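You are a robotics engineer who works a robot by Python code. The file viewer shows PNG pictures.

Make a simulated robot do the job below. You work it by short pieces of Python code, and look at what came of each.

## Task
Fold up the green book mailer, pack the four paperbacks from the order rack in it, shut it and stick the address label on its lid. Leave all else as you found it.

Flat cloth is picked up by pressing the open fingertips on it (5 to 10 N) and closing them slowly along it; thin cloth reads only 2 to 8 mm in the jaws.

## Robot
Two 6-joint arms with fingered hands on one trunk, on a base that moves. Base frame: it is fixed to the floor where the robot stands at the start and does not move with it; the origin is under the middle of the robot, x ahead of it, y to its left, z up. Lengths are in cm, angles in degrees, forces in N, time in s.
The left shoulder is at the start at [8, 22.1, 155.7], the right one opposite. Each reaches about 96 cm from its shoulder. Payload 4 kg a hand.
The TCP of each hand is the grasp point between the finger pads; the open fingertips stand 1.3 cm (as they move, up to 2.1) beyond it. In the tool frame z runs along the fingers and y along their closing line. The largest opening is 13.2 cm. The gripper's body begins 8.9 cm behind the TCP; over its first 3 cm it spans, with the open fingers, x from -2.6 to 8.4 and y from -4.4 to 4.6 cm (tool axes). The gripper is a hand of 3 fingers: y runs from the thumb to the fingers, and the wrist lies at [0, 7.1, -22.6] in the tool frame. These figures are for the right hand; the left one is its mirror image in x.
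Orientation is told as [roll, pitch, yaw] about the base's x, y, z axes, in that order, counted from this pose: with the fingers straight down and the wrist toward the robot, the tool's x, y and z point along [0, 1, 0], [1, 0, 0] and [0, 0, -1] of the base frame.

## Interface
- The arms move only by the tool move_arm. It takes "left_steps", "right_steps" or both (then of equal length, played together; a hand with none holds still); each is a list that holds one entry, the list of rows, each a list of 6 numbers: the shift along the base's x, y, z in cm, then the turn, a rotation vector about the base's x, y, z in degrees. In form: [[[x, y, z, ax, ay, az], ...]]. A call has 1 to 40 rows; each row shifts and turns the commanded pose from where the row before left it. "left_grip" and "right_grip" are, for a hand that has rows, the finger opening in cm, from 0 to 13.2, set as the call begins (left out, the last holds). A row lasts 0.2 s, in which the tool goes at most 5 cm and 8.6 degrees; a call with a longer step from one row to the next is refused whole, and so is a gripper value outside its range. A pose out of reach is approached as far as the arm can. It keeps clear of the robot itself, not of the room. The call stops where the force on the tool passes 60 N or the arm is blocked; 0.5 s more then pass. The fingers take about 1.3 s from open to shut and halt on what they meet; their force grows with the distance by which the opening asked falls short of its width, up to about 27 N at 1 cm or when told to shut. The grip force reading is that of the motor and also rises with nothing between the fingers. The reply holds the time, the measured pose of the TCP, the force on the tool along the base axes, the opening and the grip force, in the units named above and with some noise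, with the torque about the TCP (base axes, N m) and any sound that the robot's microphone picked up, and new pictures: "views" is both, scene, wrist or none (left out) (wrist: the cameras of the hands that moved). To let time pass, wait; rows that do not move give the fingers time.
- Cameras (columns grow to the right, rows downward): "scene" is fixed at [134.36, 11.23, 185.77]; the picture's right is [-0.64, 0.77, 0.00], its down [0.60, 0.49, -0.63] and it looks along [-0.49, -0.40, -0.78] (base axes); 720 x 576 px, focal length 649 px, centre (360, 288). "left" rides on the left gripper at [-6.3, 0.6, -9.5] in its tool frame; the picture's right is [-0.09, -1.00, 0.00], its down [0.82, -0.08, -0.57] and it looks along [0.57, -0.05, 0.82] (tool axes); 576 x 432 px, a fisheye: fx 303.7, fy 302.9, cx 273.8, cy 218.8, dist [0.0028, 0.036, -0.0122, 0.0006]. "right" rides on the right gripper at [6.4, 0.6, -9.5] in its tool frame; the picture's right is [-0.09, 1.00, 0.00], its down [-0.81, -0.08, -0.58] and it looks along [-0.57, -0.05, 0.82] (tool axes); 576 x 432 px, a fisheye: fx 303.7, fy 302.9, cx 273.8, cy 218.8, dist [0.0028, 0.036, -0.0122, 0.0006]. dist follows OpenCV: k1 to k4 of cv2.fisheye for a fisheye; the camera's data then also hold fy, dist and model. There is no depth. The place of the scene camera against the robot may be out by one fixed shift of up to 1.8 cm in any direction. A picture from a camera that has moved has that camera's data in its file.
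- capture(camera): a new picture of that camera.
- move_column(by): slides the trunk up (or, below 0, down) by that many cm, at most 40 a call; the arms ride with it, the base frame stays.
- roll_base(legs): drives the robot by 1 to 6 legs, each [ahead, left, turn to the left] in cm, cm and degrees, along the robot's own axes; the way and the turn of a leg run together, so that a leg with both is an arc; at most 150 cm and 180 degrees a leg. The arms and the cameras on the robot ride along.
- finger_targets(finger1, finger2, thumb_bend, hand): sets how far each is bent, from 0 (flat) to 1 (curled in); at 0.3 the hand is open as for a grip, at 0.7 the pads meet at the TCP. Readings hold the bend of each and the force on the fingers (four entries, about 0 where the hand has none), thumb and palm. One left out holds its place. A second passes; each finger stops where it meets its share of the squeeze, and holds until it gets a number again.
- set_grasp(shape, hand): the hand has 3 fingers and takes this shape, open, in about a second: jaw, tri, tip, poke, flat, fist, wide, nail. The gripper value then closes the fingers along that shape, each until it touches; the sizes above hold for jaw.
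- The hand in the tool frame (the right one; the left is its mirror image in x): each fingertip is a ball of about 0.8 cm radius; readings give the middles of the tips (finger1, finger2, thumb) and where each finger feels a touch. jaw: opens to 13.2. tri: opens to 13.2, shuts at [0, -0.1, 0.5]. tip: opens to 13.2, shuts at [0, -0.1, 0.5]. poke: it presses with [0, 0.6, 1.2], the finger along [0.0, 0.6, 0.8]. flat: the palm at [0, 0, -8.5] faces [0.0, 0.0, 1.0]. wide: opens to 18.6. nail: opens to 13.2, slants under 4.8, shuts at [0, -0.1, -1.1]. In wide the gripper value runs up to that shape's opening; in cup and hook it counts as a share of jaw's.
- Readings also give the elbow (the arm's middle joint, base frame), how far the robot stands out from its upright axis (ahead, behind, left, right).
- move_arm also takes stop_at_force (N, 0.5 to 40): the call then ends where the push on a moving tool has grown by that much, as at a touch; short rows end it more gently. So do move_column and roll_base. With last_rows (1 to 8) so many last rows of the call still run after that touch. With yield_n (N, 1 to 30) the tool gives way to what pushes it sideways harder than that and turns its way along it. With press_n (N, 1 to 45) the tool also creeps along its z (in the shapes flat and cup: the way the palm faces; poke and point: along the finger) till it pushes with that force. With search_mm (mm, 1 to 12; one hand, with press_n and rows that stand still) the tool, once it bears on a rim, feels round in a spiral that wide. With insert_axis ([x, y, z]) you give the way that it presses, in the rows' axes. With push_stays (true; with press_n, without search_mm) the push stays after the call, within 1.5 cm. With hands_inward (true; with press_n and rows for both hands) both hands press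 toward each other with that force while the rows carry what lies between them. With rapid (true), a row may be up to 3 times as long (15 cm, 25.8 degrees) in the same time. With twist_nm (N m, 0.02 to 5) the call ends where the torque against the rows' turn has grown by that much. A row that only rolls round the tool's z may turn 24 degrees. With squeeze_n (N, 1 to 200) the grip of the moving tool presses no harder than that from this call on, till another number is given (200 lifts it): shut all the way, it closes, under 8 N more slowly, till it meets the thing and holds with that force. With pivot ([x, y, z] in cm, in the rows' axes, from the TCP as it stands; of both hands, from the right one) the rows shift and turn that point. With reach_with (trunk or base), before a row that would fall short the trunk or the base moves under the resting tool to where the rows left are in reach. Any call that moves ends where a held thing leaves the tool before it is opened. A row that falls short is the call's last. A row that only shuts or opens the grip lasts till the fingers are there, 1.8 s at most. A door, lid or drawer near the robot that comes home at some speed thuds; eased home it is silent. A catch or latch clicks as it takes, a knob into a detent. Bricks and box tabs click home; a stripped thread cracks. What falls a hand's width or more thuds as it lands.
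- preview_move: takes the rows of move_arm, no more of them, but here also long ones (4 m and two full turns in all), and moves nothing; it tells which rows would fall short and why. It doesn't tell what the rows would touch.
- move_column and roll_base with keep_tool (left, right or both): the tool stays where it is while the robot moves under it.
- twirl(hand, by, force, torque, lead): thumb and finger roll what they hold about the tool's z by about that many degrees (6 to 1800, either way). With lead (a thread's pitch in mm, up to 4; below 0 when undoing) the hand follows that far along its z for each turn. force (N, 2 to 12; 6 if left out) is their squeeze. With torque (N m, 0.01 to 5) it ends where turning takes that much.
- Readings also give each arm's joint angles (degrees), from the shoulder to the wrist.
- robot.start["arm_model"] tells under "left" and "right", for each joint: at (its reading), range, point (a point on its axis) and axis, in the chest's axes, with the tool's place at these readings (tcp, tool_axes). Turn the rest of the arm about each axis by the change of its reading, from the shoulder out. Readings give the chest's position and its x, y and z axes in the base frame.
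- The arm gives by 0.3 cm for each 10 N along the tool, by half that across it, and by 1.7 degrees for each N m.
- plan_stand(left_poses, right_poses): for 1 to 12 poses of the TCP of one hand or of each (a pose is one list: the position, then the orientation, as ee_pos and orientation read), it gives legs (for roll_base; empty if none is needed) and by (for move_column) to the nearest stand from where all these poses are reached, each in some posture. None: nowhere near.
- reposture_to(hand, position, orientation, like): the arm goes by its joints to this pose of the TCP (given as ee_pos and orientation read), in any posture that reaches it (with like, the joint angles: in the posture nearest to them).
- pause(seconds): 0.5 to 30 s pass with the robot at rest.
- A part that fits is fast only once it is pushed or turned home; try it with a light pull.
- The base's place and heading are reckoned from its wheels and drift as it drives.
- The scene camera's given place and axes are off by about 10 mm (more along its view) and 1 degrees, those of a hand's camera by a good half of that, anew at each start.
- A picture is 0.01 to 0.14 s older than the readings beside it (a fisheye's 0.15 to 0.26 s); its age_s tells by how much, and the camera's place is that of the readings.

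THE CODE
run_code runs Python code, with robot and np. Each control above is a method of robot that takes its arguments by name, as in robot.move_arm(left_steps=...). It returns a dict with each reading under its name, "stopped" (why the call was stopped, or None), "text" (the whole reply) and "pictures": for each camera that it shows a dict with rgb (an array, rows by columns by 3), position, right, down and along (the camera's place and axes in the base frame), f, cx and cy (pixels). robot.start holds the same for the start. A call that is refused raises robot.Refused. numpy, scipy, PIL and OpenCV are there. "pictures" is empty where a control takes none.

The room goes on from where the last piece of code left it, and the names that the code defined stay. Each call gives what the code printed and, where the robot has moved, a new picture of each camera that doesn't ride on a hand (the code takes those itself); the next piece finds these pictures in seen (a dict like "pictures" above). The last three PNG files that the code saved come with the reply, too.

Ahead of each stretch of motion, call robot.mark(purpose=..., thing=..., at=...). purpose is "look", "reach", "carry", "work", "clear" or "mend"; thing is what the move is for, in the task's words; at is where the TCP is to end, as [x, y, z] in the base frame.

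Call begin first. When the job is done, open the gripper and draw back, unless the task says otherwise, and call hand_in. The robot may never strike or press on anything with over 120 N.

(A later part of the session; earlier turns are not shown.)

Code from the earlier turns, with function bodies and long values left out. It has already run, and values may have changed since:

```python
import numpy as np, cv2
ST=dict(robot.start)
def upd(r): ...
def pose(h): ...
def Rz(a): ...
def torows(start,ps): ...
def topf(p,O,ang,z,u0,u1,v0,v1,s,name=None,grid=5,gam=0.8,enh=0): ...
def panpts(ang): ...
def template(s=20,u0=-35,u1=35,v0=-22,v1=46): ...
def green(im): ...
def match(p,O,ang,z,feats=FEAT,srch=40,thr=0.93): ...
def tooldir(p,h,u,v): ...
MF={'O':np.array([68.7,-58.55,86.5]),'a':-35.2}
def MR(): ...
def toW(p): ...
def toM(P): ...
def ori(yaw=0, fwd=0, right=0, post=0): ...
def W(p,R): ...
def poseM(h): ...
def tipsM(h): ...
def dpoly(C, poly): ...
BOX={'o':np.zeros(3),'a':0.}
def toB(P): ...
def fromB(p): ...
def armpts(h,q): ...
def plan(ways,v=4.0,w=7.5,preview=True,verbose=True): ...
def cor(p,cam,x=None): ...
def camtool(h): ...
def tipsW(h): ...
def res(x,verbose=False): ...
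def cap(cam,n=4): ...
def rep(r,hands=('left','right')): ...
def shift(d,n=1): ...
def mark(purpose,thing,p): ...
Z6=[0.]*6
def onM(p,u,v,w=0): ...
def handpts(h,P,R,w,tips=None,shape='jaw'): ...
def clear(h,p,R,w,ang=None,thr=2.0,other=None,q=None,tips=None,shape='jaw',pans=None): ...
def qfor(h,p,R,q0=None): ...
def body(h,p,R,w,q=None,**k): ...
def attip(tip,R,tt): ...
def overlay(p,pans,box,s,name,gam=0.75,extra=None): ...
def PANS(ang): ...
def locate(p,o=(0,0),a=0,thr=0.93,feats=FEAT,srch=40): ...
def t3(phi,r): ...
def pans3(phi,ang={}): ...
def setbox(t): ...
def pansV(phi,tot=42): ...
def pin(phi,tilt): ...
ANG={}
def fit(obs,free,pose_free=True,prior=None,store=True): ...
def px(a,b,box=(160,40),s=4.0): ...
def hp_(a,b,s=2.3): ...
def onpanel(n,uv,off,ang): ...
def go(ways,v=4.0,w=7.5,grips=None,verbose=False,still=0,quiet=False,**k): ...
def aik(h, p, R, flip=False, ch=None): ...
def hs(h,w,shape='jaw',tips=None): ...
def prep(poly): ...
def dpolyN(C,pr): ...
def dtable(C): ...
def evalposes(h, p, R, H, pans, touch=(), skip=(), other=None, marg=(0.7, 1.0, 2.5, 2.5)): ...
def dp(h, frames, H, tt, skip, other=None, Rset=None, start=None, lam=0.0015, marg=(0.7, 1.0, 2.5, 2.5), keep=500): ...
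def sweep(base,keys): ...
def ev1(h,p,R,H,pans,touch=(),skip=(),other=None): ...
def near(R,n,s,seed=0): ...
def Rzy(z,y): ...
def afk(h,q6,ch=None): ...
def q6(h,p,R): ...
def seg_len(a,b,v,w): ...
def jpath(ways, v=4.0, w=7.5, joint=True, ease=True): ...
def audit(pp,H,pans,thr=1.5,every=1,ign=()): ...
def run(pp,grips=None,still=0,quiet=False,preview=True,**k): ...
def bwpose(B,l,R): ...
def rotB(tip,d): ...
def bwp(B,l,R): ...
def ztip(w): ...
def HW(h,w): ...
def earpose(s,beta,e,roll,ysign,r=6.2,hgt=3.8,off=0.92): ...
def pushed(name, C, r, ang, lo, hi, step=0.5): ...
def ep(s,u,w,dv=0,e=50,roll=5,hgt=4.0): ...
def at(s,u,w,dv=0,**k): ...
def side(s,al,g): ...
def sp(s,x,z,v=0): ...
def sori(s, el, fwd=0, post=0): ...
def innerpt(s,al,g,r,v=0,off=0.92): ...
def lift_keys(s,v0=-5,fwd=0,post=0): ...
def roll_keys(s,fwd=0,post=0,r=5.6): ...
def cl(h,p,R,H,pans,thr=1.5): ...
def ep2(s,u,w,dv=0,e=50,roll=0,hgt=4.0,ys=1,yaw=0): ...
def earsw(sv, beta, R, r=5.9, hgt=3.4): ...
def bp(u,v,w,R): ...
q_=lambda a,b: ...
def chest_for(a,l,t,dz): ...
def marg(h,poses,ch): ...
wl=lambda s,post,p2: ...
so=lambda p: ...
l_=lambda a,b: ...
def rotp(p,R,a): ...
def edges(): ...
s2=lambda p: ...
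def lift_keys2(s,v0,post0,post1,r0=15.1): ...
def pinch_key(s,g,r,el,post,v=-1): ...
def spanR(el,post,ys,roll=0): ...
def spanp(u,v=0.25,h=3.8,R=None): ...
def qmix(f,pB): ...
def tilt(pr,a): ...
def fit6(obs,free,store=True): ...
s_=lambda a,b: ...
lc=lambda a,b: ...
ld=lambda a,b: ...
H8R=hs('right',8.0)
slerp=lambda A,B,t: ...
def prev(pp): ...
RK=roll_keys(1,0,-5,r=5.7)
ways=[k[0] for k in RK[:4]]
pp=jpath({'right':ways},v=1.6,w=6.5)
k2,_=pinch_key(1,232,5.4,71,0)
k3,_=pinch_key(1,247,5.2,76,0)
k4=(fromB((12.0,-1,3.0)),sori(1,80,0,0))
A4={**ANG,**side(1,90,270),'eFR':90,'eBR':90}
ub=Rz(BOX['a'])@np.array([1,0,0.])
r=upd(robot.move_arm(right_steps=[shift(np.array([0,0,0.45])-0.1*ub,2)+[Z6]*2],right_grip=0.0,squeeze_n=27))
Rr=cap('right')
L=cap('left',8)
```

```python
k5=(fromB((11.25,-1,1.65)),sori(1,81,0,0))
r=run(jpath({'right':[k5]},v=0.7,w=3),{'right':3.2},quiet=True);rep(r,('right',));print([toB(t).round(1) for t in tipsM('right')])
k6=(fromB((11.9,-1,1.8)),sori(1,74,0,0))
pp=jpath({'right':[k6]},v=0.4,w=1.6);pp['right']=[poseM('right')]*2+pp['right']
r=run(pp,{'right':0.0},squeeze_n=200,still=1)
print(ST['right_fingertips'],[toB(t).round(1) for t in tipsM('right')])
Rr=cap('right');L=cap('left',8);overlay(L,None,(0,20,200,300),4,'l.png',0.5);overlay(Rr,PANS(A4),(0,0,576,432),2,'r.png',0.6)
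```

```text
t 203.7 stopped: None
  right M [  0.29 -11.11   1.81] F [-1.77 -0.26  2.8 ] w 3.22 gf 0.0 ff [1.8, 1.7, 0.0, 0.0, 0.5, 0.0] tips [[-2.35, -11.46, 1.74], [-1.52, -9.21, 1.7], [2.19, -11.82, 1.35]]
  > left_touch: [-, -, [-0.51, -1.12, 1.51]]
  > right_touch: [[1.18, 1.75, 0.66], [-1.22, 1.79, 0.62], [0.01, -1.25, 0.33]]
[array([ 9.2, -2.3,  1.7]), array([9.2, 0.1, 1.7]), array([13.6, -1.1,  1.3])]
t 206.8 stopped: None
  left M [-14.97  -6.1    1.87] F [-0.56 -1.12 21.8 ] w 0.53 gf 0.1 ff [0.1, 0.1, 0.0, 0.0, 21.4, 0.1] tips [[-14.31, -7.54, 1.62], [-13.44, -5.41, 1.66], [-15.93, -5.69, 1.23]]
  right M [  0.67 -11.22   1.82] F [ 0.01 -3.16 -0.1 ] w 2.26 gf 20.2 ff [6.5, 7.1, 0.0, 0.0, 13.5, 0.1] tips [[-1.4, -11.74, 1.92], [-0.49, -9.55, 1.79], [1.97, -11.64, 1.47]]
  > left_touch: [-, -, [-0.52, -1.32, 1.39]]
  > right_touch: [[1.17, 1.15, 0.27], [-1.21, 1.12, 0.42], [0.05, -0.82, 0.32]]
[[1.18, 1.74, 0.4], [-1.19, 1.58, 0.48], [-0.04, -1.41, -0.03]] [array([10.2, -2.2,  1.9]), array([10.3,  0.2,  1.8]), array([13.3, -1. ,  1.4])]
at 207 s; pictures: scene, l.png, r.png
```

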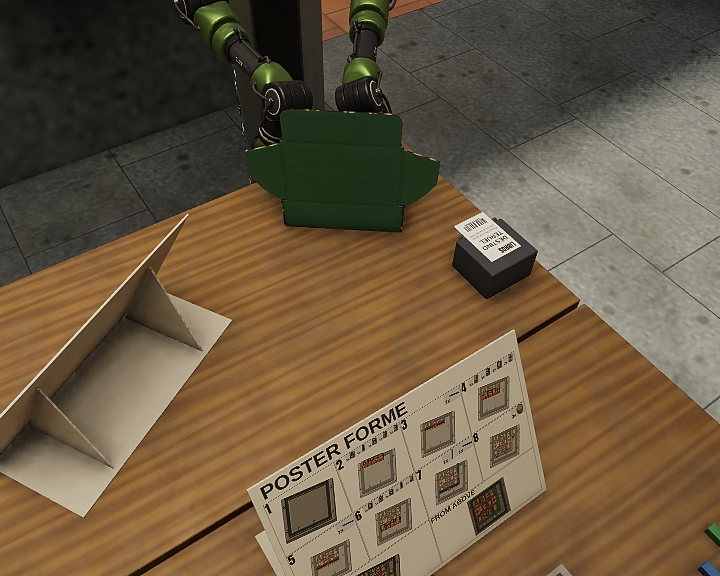

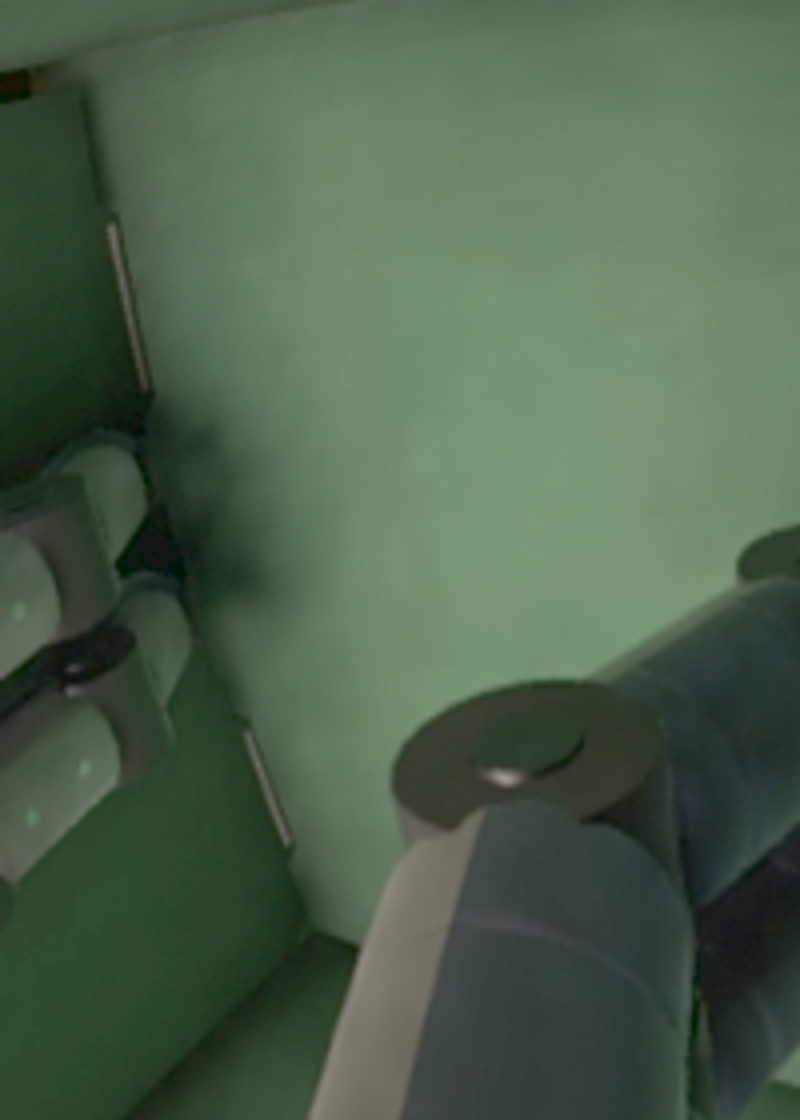

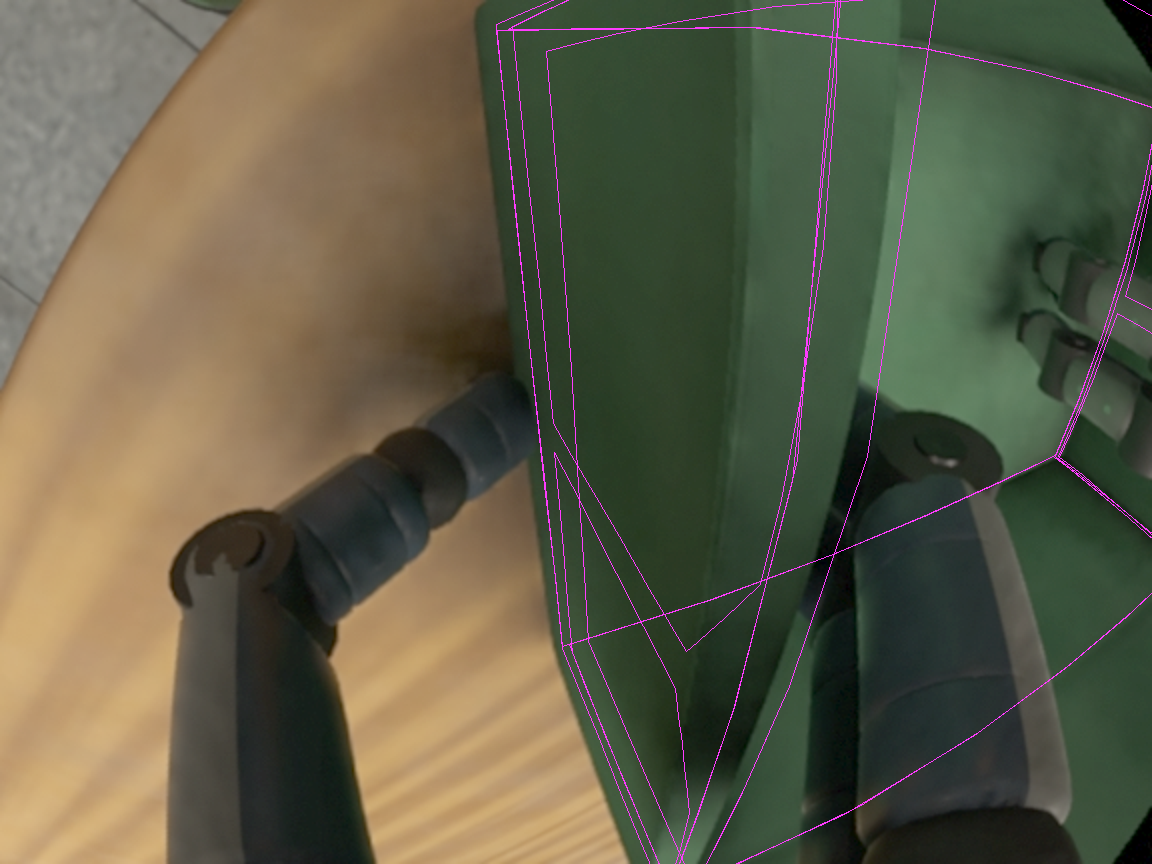

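```python
r=upd(robot.move_arm(right_steps=[shift(np.array([0,0,0.15])+0.45*ub,3)+[Z6]*2],right_grip=0.0,squeeze_n=27));rep(r)
print(ST['right_fingertips'],[toB(t).round(1) for t in tipsM('right')])
Rr=cap('right');L=cap('left',8);overlay(L,None,(0,20,200,300),4,'l.png',0.5)
```

```text
t 208.7 stopped: None
  left M [-14.89  -6.01   1.81] F [-1.2  -1.08 22.3 ] w 0.54 gf 0.1 ff [0.0, 0.0, 0.0, 0.1, 22.1, 0.0] tips [[-14.22, -7.44, 1.56], [-13.36, -5.32, 1.61], [-15.85, -5.6, 1.17]]
  right M [  1.13 -11.22   1.85] F [-0.63 -0.32 -1.3 ] w 1.14 gf 18.9 ff [7.0, 6.6, 0.1, 0.0, 13.3, 0.1] tips [[-0.28, -11.99, 1.74], [0.48, -9.67, 1.79], [1.93, -11.48, 1.36]]
  > left_touch: [-, -, [-0.53, -1.31, 1.4]]
  > right_touch: [[1.08, 0.64, 0.28], [-1.17, 0.63, 0.3], [0.01, -0.39, 0.46]]
[[1.2, 1.0, 0.4], [-1.24, 1.07, 0.37], [-0.02, -0.94, 0.25]] [array([11.3, -2.1,  1.7]), array([11.2,  0.4,  1.8]), array([13.2, -0.8,  1.3])]
at 209 s; pictures: scene, l.png
```

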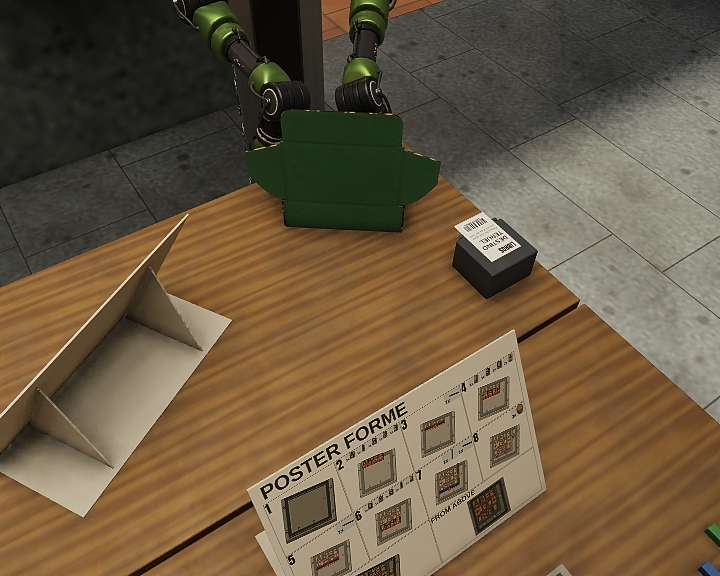

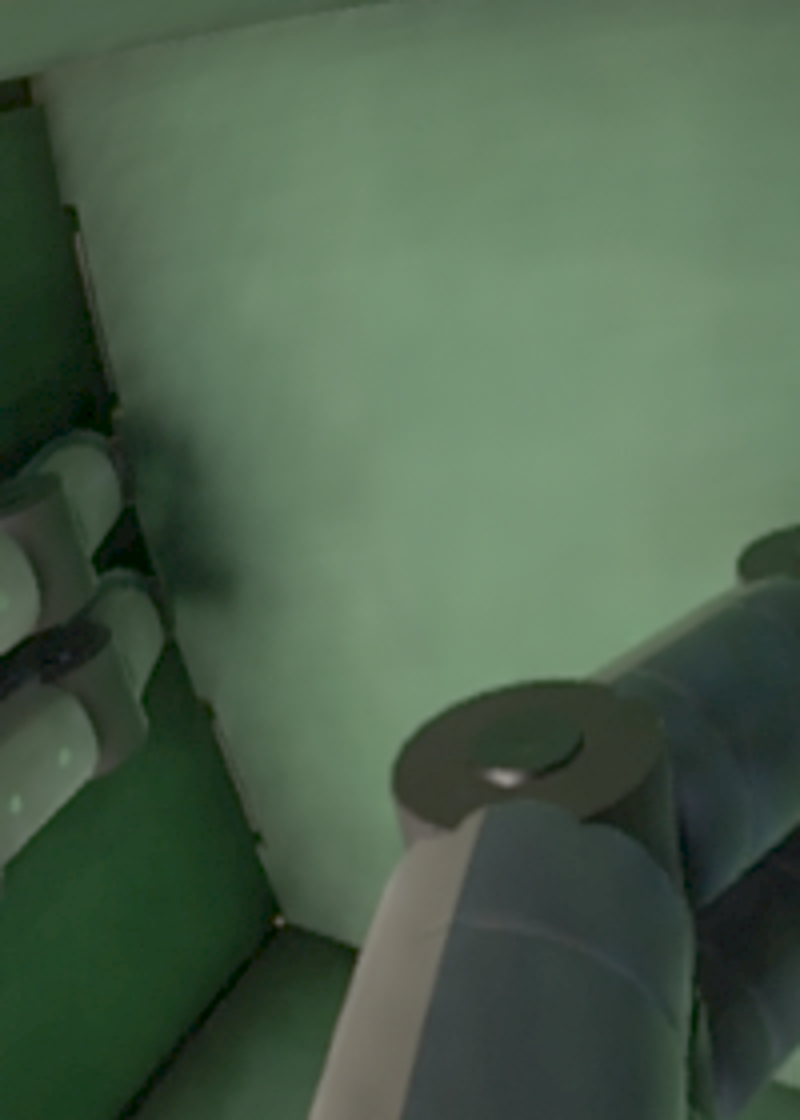

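```python
p_,R_=poseM('right')
r=run(jpath({'right':[(p_-[0,0,0.25],sori(1,79,0,0))]},v=0.3,w=2.6),quiet=True);rep(r,('right',))
mark('clear','green book mailer, right roll-over',p_)
r=upd(robot.move_arm(right_steps=[shift((0,0,0.3))+shift((0,0,0.7))],right_grip=3.2,squeeze_n=200));rep(r)
Rr=cap('right',8);L=cap('left',8);overlay(L,None,(0,20,200,300),4,'l.png',0.5);overlay(L,None,(400,40,576,340),4,'l2.png',0.45);overlay(Rr,PANS(A4),(0,0,576,432),2,'r.png',0.6)
```

```text
t 210.5 stopped: None
  right M [  1.09 -11.09   1.64] F [-0.38  0.71  4.5 ] w 1.07 gf 26.0 ff [9.6, 9.9, 0.1, 0.0, 19.1, 0.0] tips [[-0.31, -11.87, 1.43], [0.45, -9.55, 1.49], [1.89, -11.38, 1.31]]
  > left_touch: [-, -, [-0.48, -1.35, 1.32]]
  > right_touch: [[1.08, 0.61, 0.3], [-1.17, 0.59, 0.29], [-0.01, -0.42, 0.28]]
  > heard: click, click
t 211.9 stopped: None
  left M [-14.88  -6.01   1.81] F [-0.41 -0.29 21.  ] w 0.54 gf 0.2 ff [0.0, 0.1, 0.0, 0.0, 21.3, 0.1] tips [[-14.22, -7.45, 1.56], [-13.36, -5.33, 1.61], [-15.85, -5.6, 1.17]]
  right M [  1.17 -11.28   2.4 ] F [ 0.17 -0.25  0.5 ] w 3.13 gf 0.2 ff [0.1, 0.1, 0.0, 0.0, 0.0, 0.1] tips [[-1.51, -11.55, 2.35], [-0.69, -9.39, 2.36], [3.34, -12.08, 1.6]]
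  > left_touch: [-, -, [-0.48, -1.34, 1.33]]
  > heard: click, click
at 212 s; pictures: scene, l.png, l2.png, r.png
```

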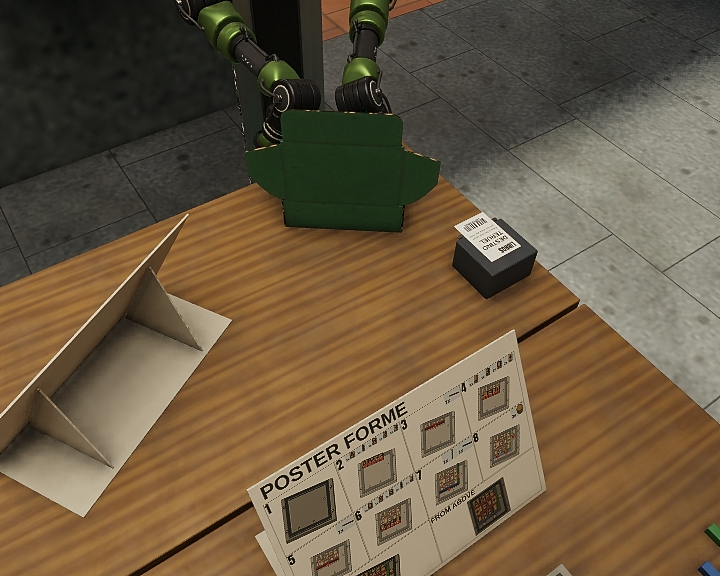

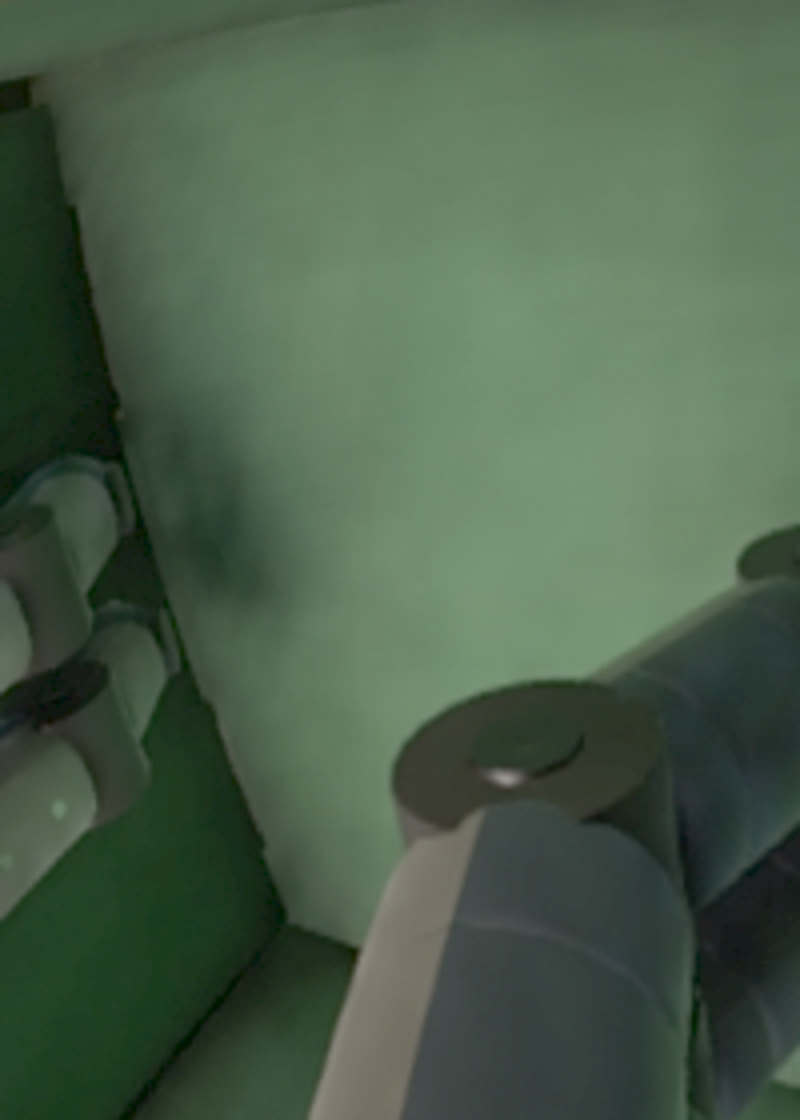

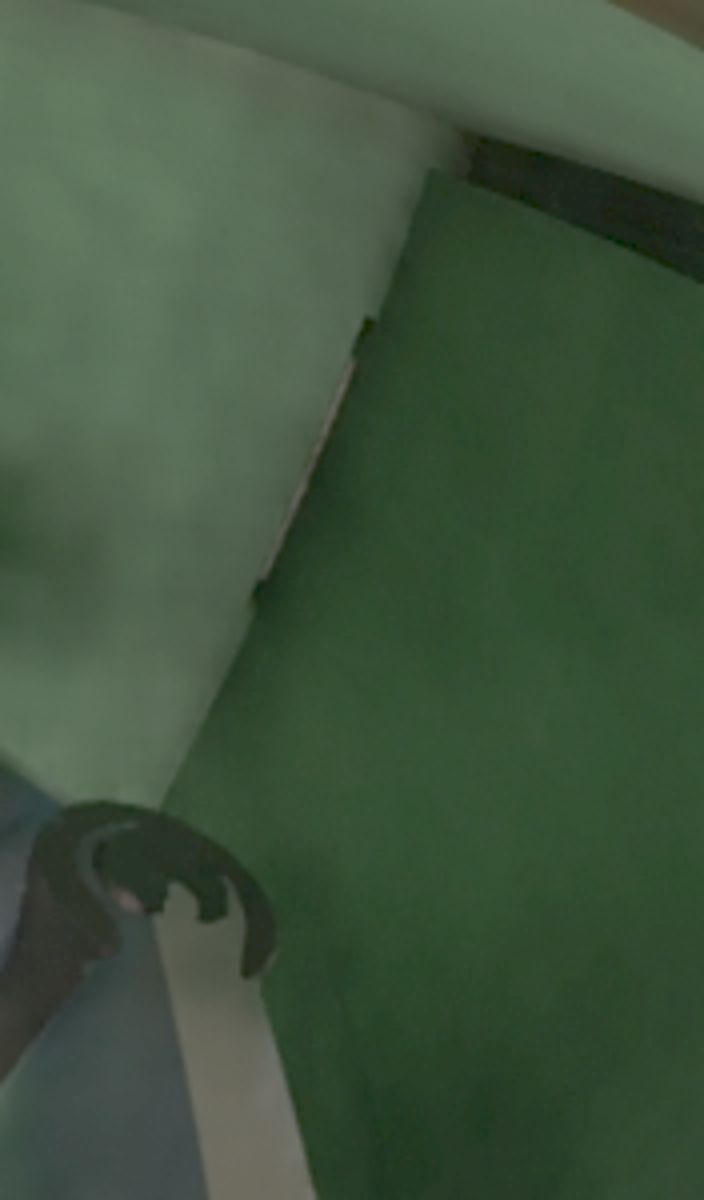

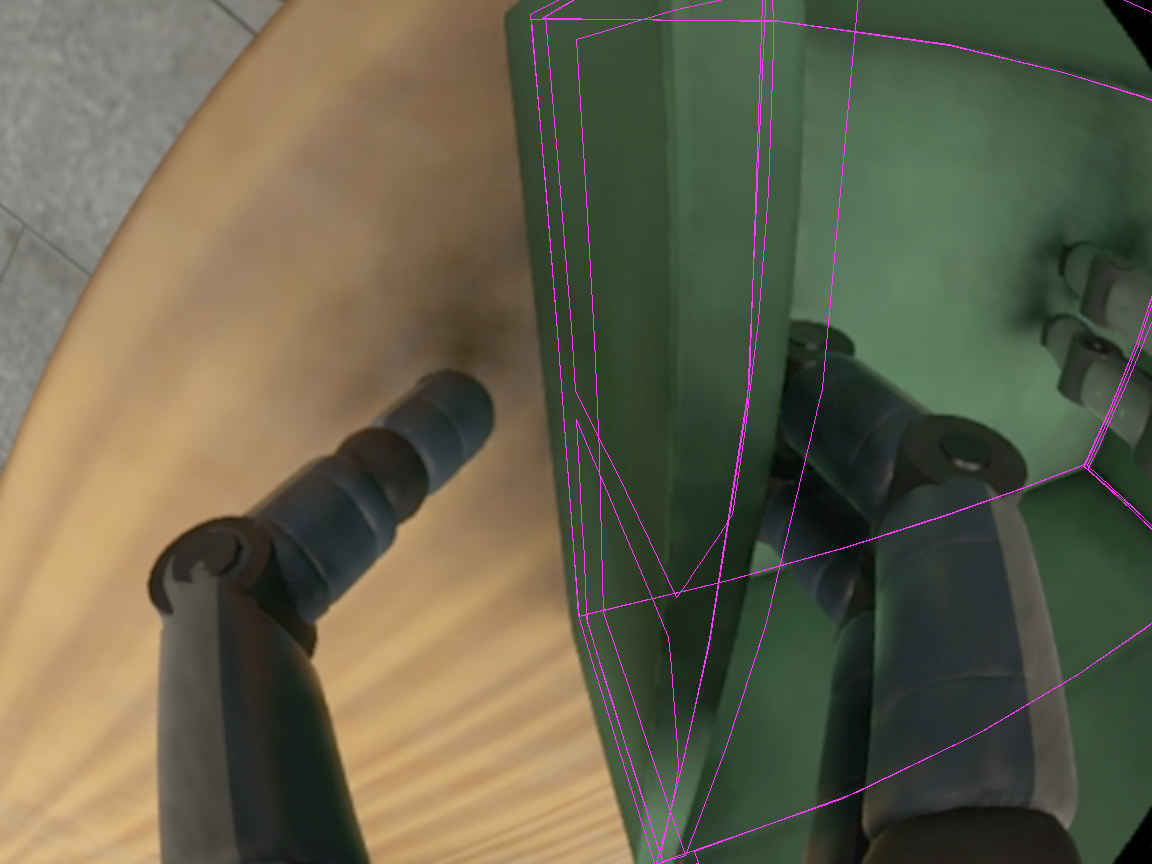

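```python
ANG.update(SR=89,PR=90,IR=90,eFR=90,eBR=90,B=86,F=87)
RL0=poseM('left')[1];Rp=sori(-1,74,0,0)
pl0=poseM('left')[0]
wLt=[(pl0+[0.2,0,3.5],RL0),(fromB((-5.6,-1.0,9.5)),RL0),(fromB((-9.0,-0.6,11.8)),Rp)]
ppL=jpath({'left':wLt},v=2.6,w=6)['left']
audit({'left':ppL},{'left':hs('left',0.5),'right':hs('right',3.2)},PANS(ANG),thr=0.7)
mark('reach','green book mailer, left roll-over',fromB((-12.1,-0.3,1.85)))
rows=torows(pose('left'),[W(*x) for x in ppL]);rows[0][2]+=0.7
r=upd(robot.move_arm(left_steps=[rows]));print(toB(poseM('left')[0]))
ppL=jpath({'left':[(fromB((-11.9,-0.3,10.2)),Rp),(fromB((-12.15,-0.3,6)),Rp),(fromB((-12.15,-0.3,1.95)),Rp)]},v=[1.6,2.2,2.0],w=6)['left']
audit({'left':ppL},{'left':hs('left',3.0),'right':hs('right',3.2)},PANS(ANG),thr=0.5)
r=run({'left':ppL},{'left':3.0});print([toB(t).round(1) for t in tipsM('left')])
Rr=cap('right',8);L=cap('left');overlay(L,PANS(ANG),(0,0,576,432),2,'l.png',0.6)
```

```text
left 6 rows ok True qmin [-21.  11.  73. -28. -95. -99.] qmax [-13.  14.  84. -24. -84. -85.]
  0  hands 2.1
  1  hands 2.5
[-9.03 -0.82 11.51]
left 8 rows ok True qmin [ -12.   14.   64.  -24.  -95. -101.] qmax [-10.  17.  85. -24. -78. -95.]
  7  L{'table': 0.2}
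t 216.2 stopped: None
  left M [-21.76  -2.35   2.08] F [ 0.02 -0.72 -0.6 ] w 2.89 gf 0.0 ff [0.0, 0.1, 0.1, 0.0, 0.1, 0.1] tips [[-19.9, -4.27, 2.22], [-19.21, -1.95, 2.3], [-23.8, -1.55, 1.02]]
  right M [  1.22 -11.08   2.54] F [ 0.69  0.24 -0.4 ] w 3.18 gf 0.0 ff [0.0, 0.0, 0.1, 0.0, 0.0, 0.1] tips [[-1.55, -11.38, 2.39], [-0.64, -9.2, 2.5], [3.39, -11.89, 1.74]]
[array([-9.8, -1.4,  2.2]), array([-9.9,  1. ,  2.3]), array([-14.4,  -0.1,   1. ])]
at 216 s; pictures: scene, l.png
```

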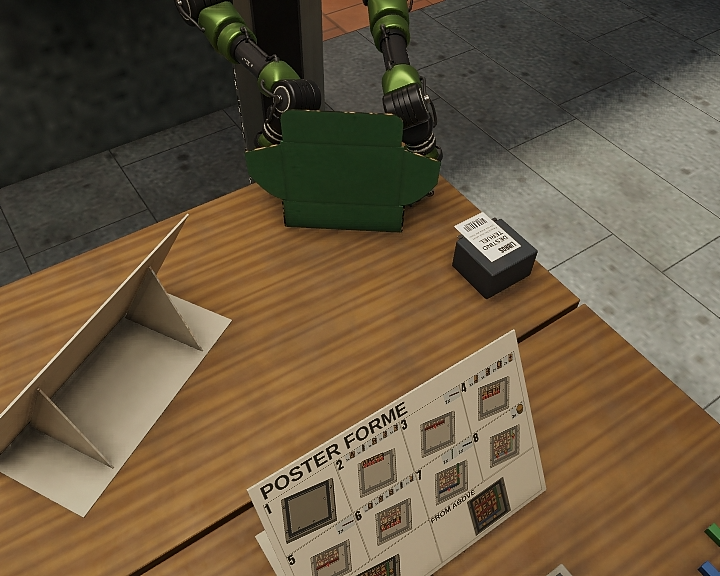

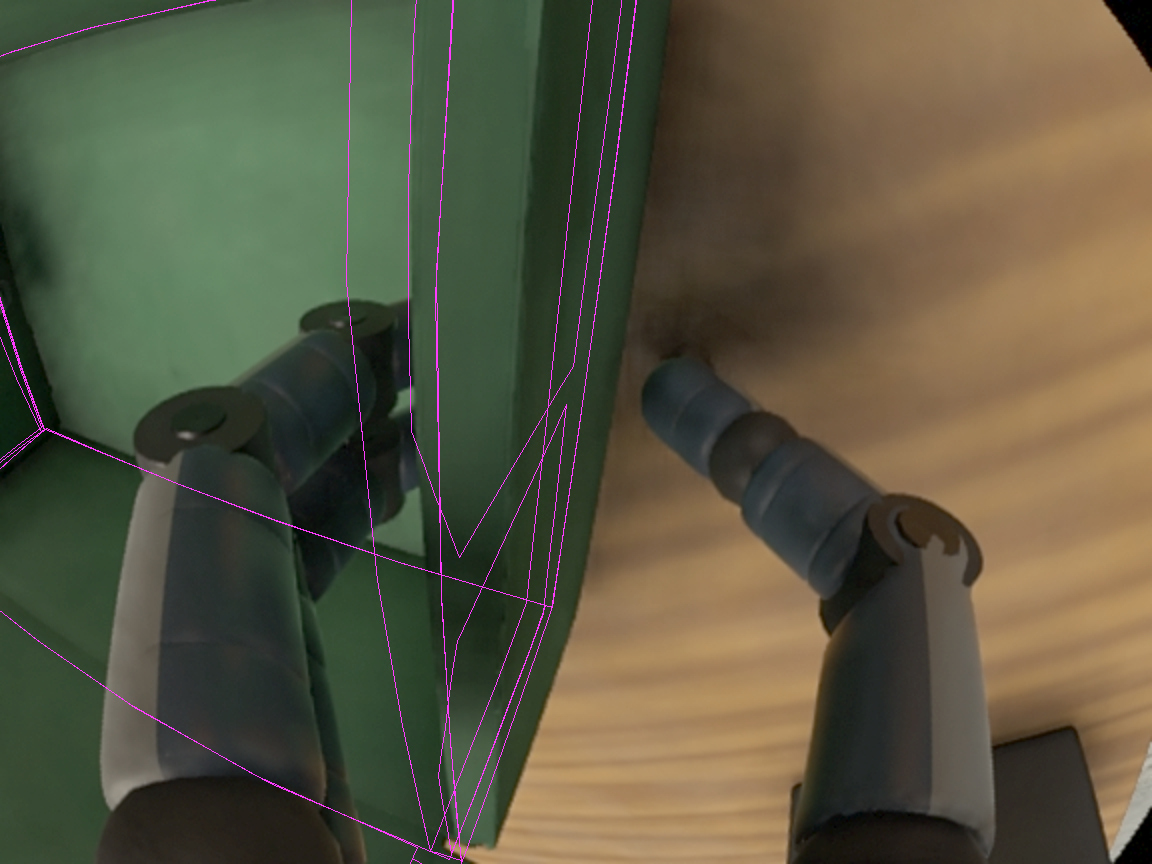

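```python
mark('work','green book mailer, left roll-over',fromB((-12.55,-0.3,1.65)))
r=upd(robot.move_arm(left_steps=[shift(-0.5*ub-np.array([0,0,0.15]))+[Z6]*2],left_grip=0.0,squeeze_n=27));rep(r,('left',))
p_,R_=poseM('left')
r=run(jpath({'left':[(p_-[0,0,0.35],sori(-1,81,0,0))]},v=0.3,w=2.6),still=1);print([toB(t).round(2) for t in tipsM('left')])
Rr=cap('right',8);overlay(Rr,None,(440,100,576,300),5,'r.png',0.5)
```

```text
t 217.4 stopped: None
  left M [-22.19  -2.18   1.9 ] F [-0.18 -0.61  2.2 ] w 0.18 gf 18.2 ff [1.8, 2.0, 0.0, 0.0, 3.2, 0.1] tips [[-21.27, -3.76, 1.65], [-20.6, -1.48, 1.66], [-23.15, -1.88, 1.08]]
  > left_touch: [[-1.23, 0.61, 0.31], [1.08, 0.54, 0.55], [-0.01, -0.46, 0.67]]
t 218.4 stopped: None
  left M [-22.23  -2.2    1.69] F [ 0.01 -1.58  4.6 ] w 0.71 gf 27.0 ff [12.2, 14.0, 0.0, 0.0, 26.2, 0.1] tips [[-21.66, -3.63, 1.5], [-20.85, -1.38, 1.4], [-23.15, -1.87, 1.28]]
  right M [  1.23 -11.12   2.55] F [ 0.52  0.48 -0.4 ] w 3.18 gf 0.0 ff [0.0, 0.0, 0.0, 0.1, 0.0, 0.0] tips [[-1.54, -11.41, 2.4], [-0.63, -9.23, 2.51], [3.39, -11.92, 1.75]]
  > left_touch: [[-1.14, 0.44, 0.21], [1.21, 0.52, 0.44], [0.0, -0.33, 0.42]]
[array([-11.64,  -1.37,   1.47]), array([-11.63,   1.03,   1.37]), array([-13.63,  -0.21,   1.25])]
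at 218 s; pictures: scene, r.png
```

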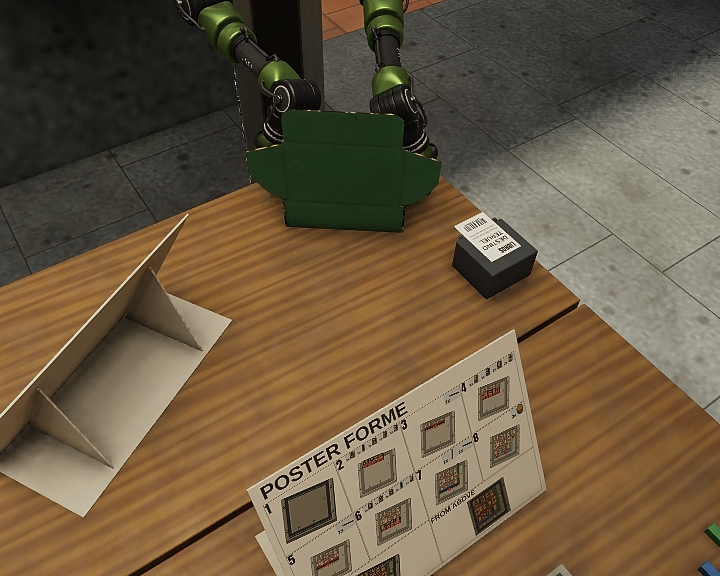

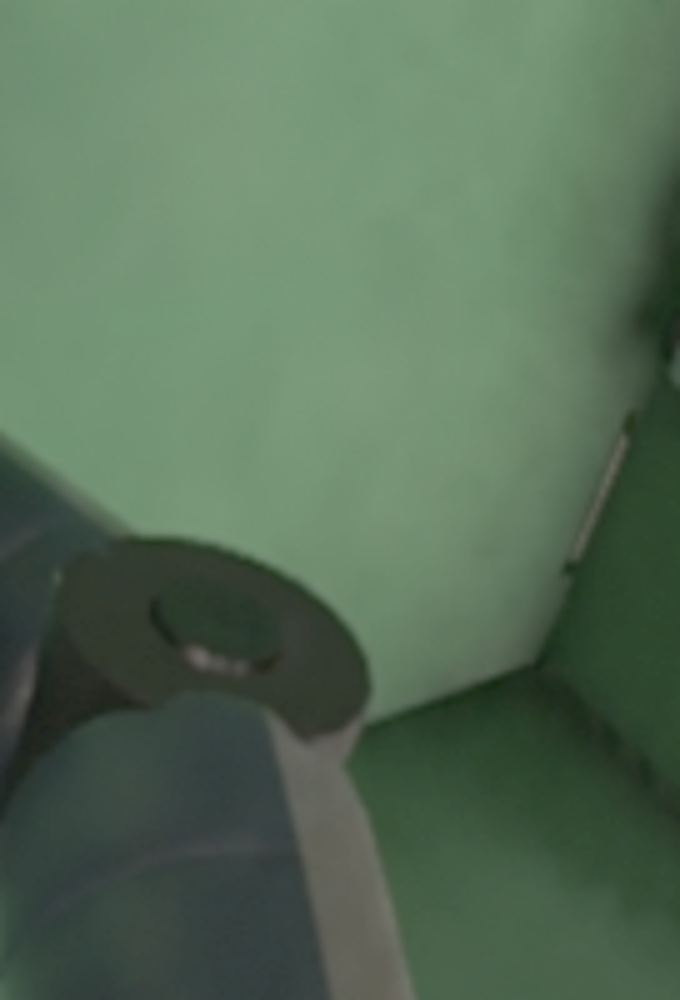

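```python
p_,R_=poseM('left')
r=run(jpath({'left':[(p_-[0,0,0.55],sori(-1,86,0,0))]},v=0.25,w=2.0),still=1);print([toB(t).round(2) for t in tipsM('left')])
Rr=cap('right',8);overlay(Rr,None,(440,100,576,300),5,'r.png',0.5)
```

```text
t 219.5 stopped: None
  left M [-22.23  -2.2    1.54] F [-0.08 -5.3  16.9 ] w 0.82 gf 27.5 ff [15.2, 15.3, 0.0, 0.0, 28.5, 0.0] tips [[-21.71, -3.64, 1.25], [-20.88, -1.39, 1.15], [-23.18, -1.86, 1.23]]
  right M [  1.1  -11.13   2.52] F [-0.82  0.65  0.  ] w 3.18 gf 0.0 ff [0.0, 0.0, 0.0, 0.0, 0.0, 0.1] tips [[-1.66, -11.42, 2.37], [-0.75, -9.24, 2.48], [3.27, -11.93, 1.72]]
  > left_touch: [[-1.27, 0.48, 0.3], [1.1, 0.47, 0.3], [-0.06, -0.42, 0.32]]
[array([-11.69,  -1.38,   1.22]), array([-11.66,   1.01,   1.12]), array([-13.67,  -0.2 ,   1.2 ])]
at 219 s; pictures: scene, r.png
```

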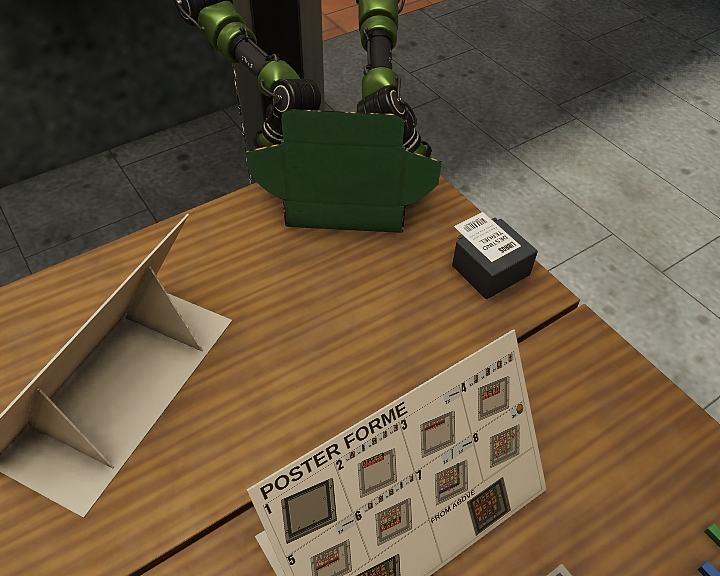

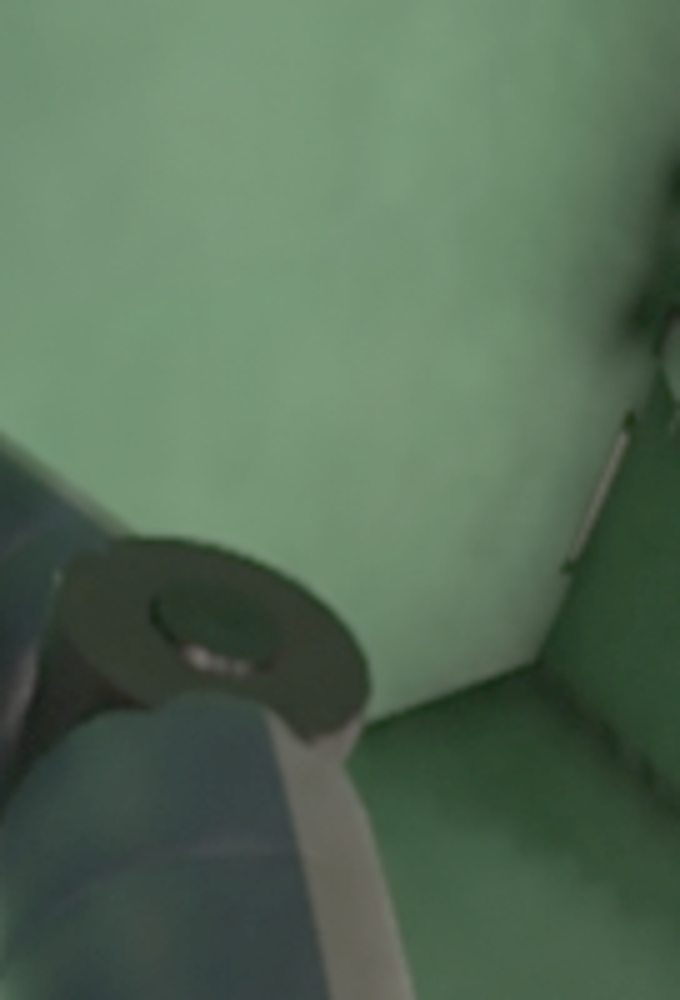

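```python
Rp=sori(-1,82,0,0)
mark('reach','green book mailer, left roll-over ridge',fromB((-13.0,-0.3,10.3)))
r=upd(robot.move_arm(left_steps=[shift((0,0,0.2))+shift((0,0,0.4))],left_grip=2.8,squeeze_n=200));rep(r,('left',))
r=run(jpath({'left':[(fromB((-12.65,-0.3,7)),Rp),(fromB((-12.9,-0.3,10.4)),Rp)]},v=2.6,w=5),quiet=True);rep(r,('left',));print([toB(t).round(2) for t in tipsM('left')],ST['left_fingertips'])
Rr=cap('right',8);L=cap('left',8);overlay(Rr,None,(440,100,576,300),5,'r.png',0.5);overlay(L,PANS(ANG),(0,0,576,432),2,'l.png',0.6)
```

```text
t 220.4 stopped: None
  left M [-22.21  -2.37   1.49] F [ 0.04 -0.58 -0.5 ] w 2.4 gf 0.0 ff [0.0, 0.0, 0.0, 0.0, 0.0, 0.1] tips [[-20.86, -4.08, 1.19], [-20.13, -1.89, 1.21], [-23.95, -1.73, 1.04]]
t 222.0 stopped: None
  left M [-22.43  -2.25  10.54] F [-0.16 -0.11  0.2 ] w 2.73 gf 0.1 ff [0.0, 0.0, 0.0, 0.0, 0.0, 0.1] tips [[-20.77, -4.14, 10.33], [-20.03, -1.86, 10.32], [-24.49, -1.57, 9.84]]
[array([-10.63,  -1.54,  10.3 ]), array([-10.7 ,   0.86,  10.29]), array([-15.  ,  -0.37,   9.81])] [[-1.23, 2.14, 0.51], [1.17, 2.08, 0.52], [-0.04, -2.25, 0.4]]
at 222 s; pictures: scene, r.png, l.png
```

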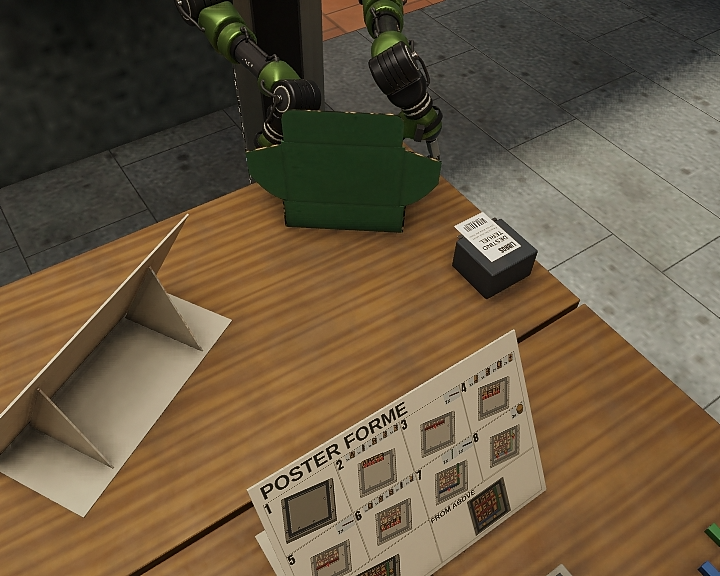

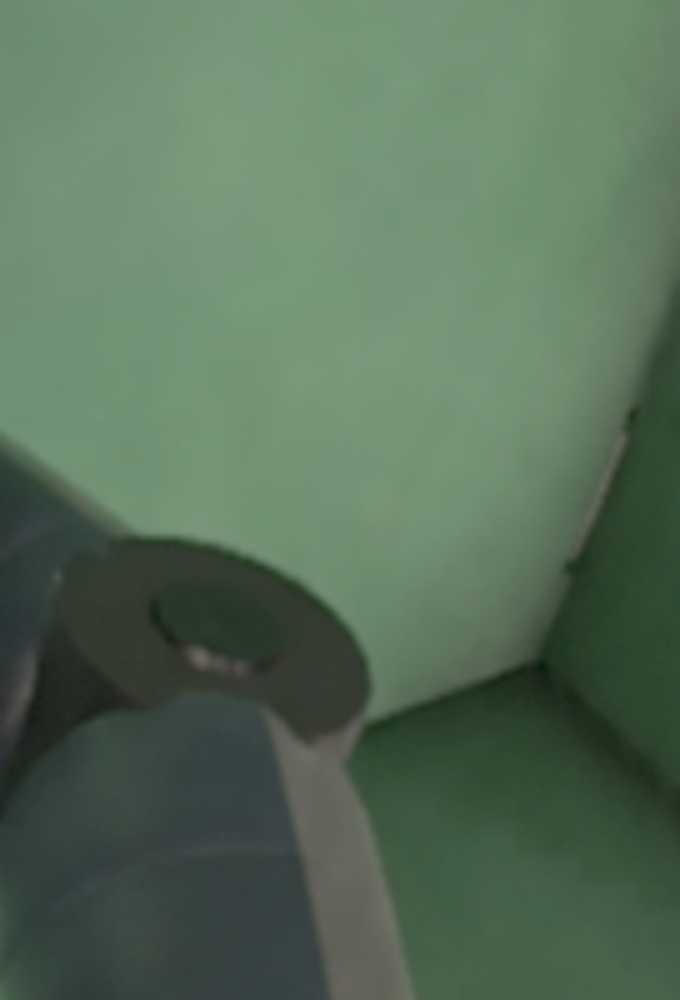

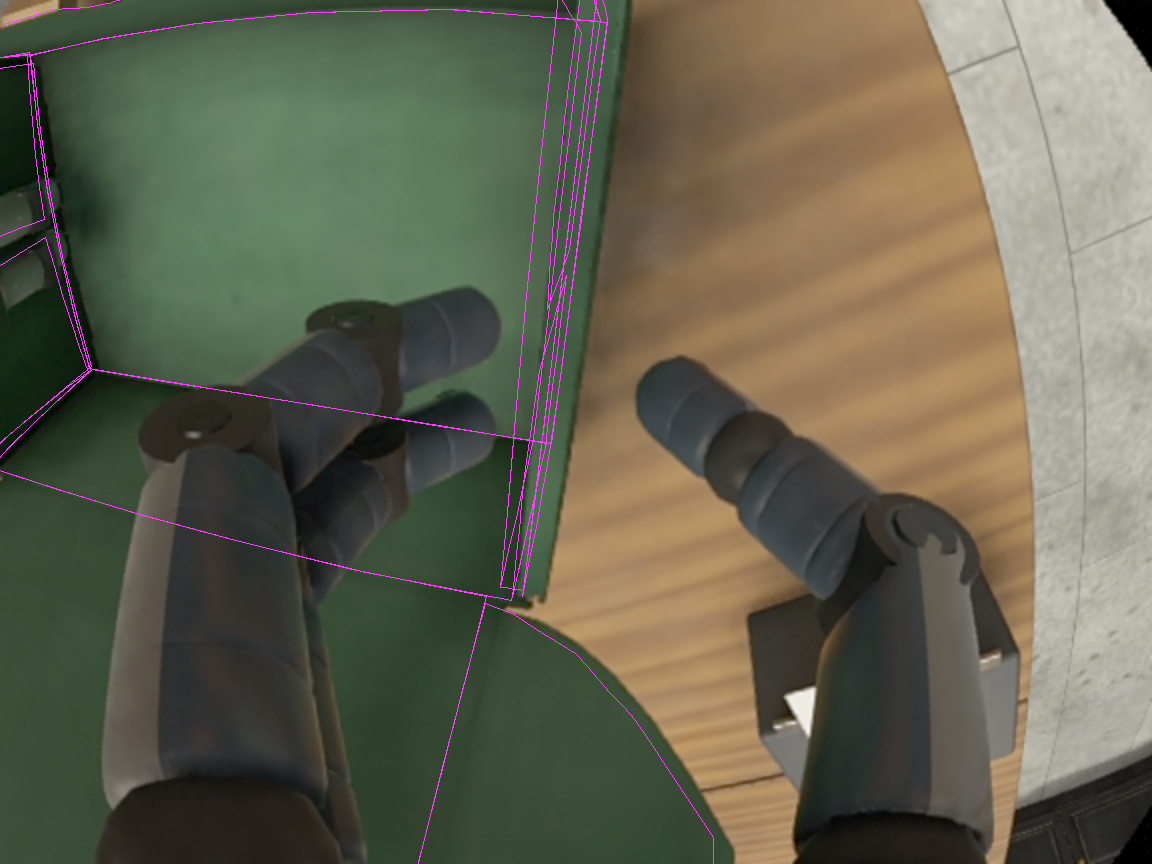

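```python
def topB(p,w,u0,u1,v0,v1,s,name=None,grid=1,gam=0.6,enh=0):
    return topf(p,toW(BOX['o']),MF['a']+BOX['a'],MF['O'][2]+w,u0,u1,v0,v1,s,name,grid,gam,enh)
im=topB(L,8.2,-15,-10,-8.5,9,60,'l.png')
g=np.array(topB(L,8.2,-14,-11,-5,2,20,grid=0)).astype(float)
print(np.c_[np.arange(-14,-11,0.05),g[:,:,1].mean(0),g[:,:,0].mean(0)][::2].round(1).T)
```

```text
[[-14.  -13.9 -13.8 -13.7 -13.6 -13.5 -13.4 -13.3 -13.2 -13.1 -13.  -12.9 -12.8 -12.7 -12.6 -12.5 -12.4 -12.3 -12.2 -12.1 -12.  -11.9 -11.8 -11.7 -11.6 -11.5
  -11.4 -11.3 -11.2 -11.1]
 [ 97.8  95.7  93.2  90.8  88.6  86.6  85.4  85.1  80.6  63.8  85.1  92.3  92.7  93.   93.2  92.   90.2  88.6  80.8  93.8  95.2  97.1  98.8 100.5 102.1 103.6
  104.6 105.4 101.6  98.2]
 [119.2 116.4 113.2 110.  107.  104.4 102.5 101.6  90.2  52.6  63.3  67.4  68.   68.7  69.4  68.3  67.   65.7  57.9  73.3  74.1  75.6  76.9  78.1  79.1  80.4
   81.   82.4  80.6  78.8]]
at 222 s; pictures: l.png
```

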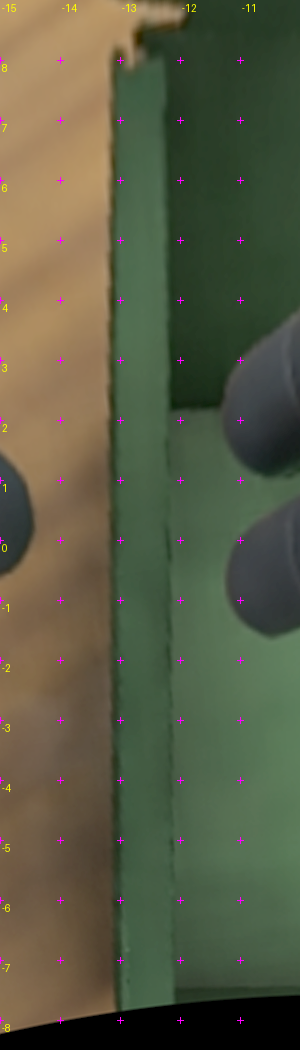

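```python
tp=np.mean([toB(t) for t in tipsM('left')[:2]],0)
d=fromB((-12.28,tp[1],9.55))-fromB(tp)
mark('work','green book mailer, left roll-over ridge',poseM('left')[0]+d-[0,0,0.8])
r=upd(robot.move_arm(left_steps=[shift(d,2)]))
r=upd(robot.move_arm(left_steps=[shift((0,0,-1.9),8)],stop_at_force=23));rep(r);print([toB(t).round(2) for t in tipsM('left')])
Rr=cap('right',8);L=cap('left',8);overlay(Rr,None,(440,100,576,300),5,'r.png',0.5);overlay(L,PANS(ANG),(0,0,576,432),2,'l.png',0.6)
```

```text
t 225.0 stopped: stopped in row 8 (left hand): the force on the tool changed by as much as was asked; the commanded pose now lies on the row's line, as far along as the tool got
  left M [-24.13  -1.42   9.3 ] F [-0.05 -0.28  4.4 ] w 2.66 gf 0.0 ff [3.8, 1.0, 0.0, 0.0, 0.0, 0.0] tips [[-22.28, -3.35, 9.07], [-21.51, -1.13, 9.03], [-26.19, -0.73, 8.58]]
  right M [  1.15 -10.91   2.48] F [-0.25  0.19 -0.1 ] w 3.18 gf 0.0 ff [0.0, 0.0, 0.0, 0.0, 0.0, 0.1] tips [[-1.62, -11.2, 2.33], [-0.7, -9.02, 2.44], [3.31, -11.73, 1.68]]
  > left_touch: [[-1.16, 2.2, 1.51], [0.95, 2.28, 1.56], -]
  > heard: click, click
  > stopped in row 8 (left hand): the force on the tool changed by as much as was asked; the commanded pose now lies on the row's line, as far along as the tool got
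[array([-12.32,  -1.31,   9.04]), array([-12.34,   1.04,   9.  ]), array([-16.88,  -0.15,   8.55])]
at 225 s; pictures: scene, r.png, l.png
```

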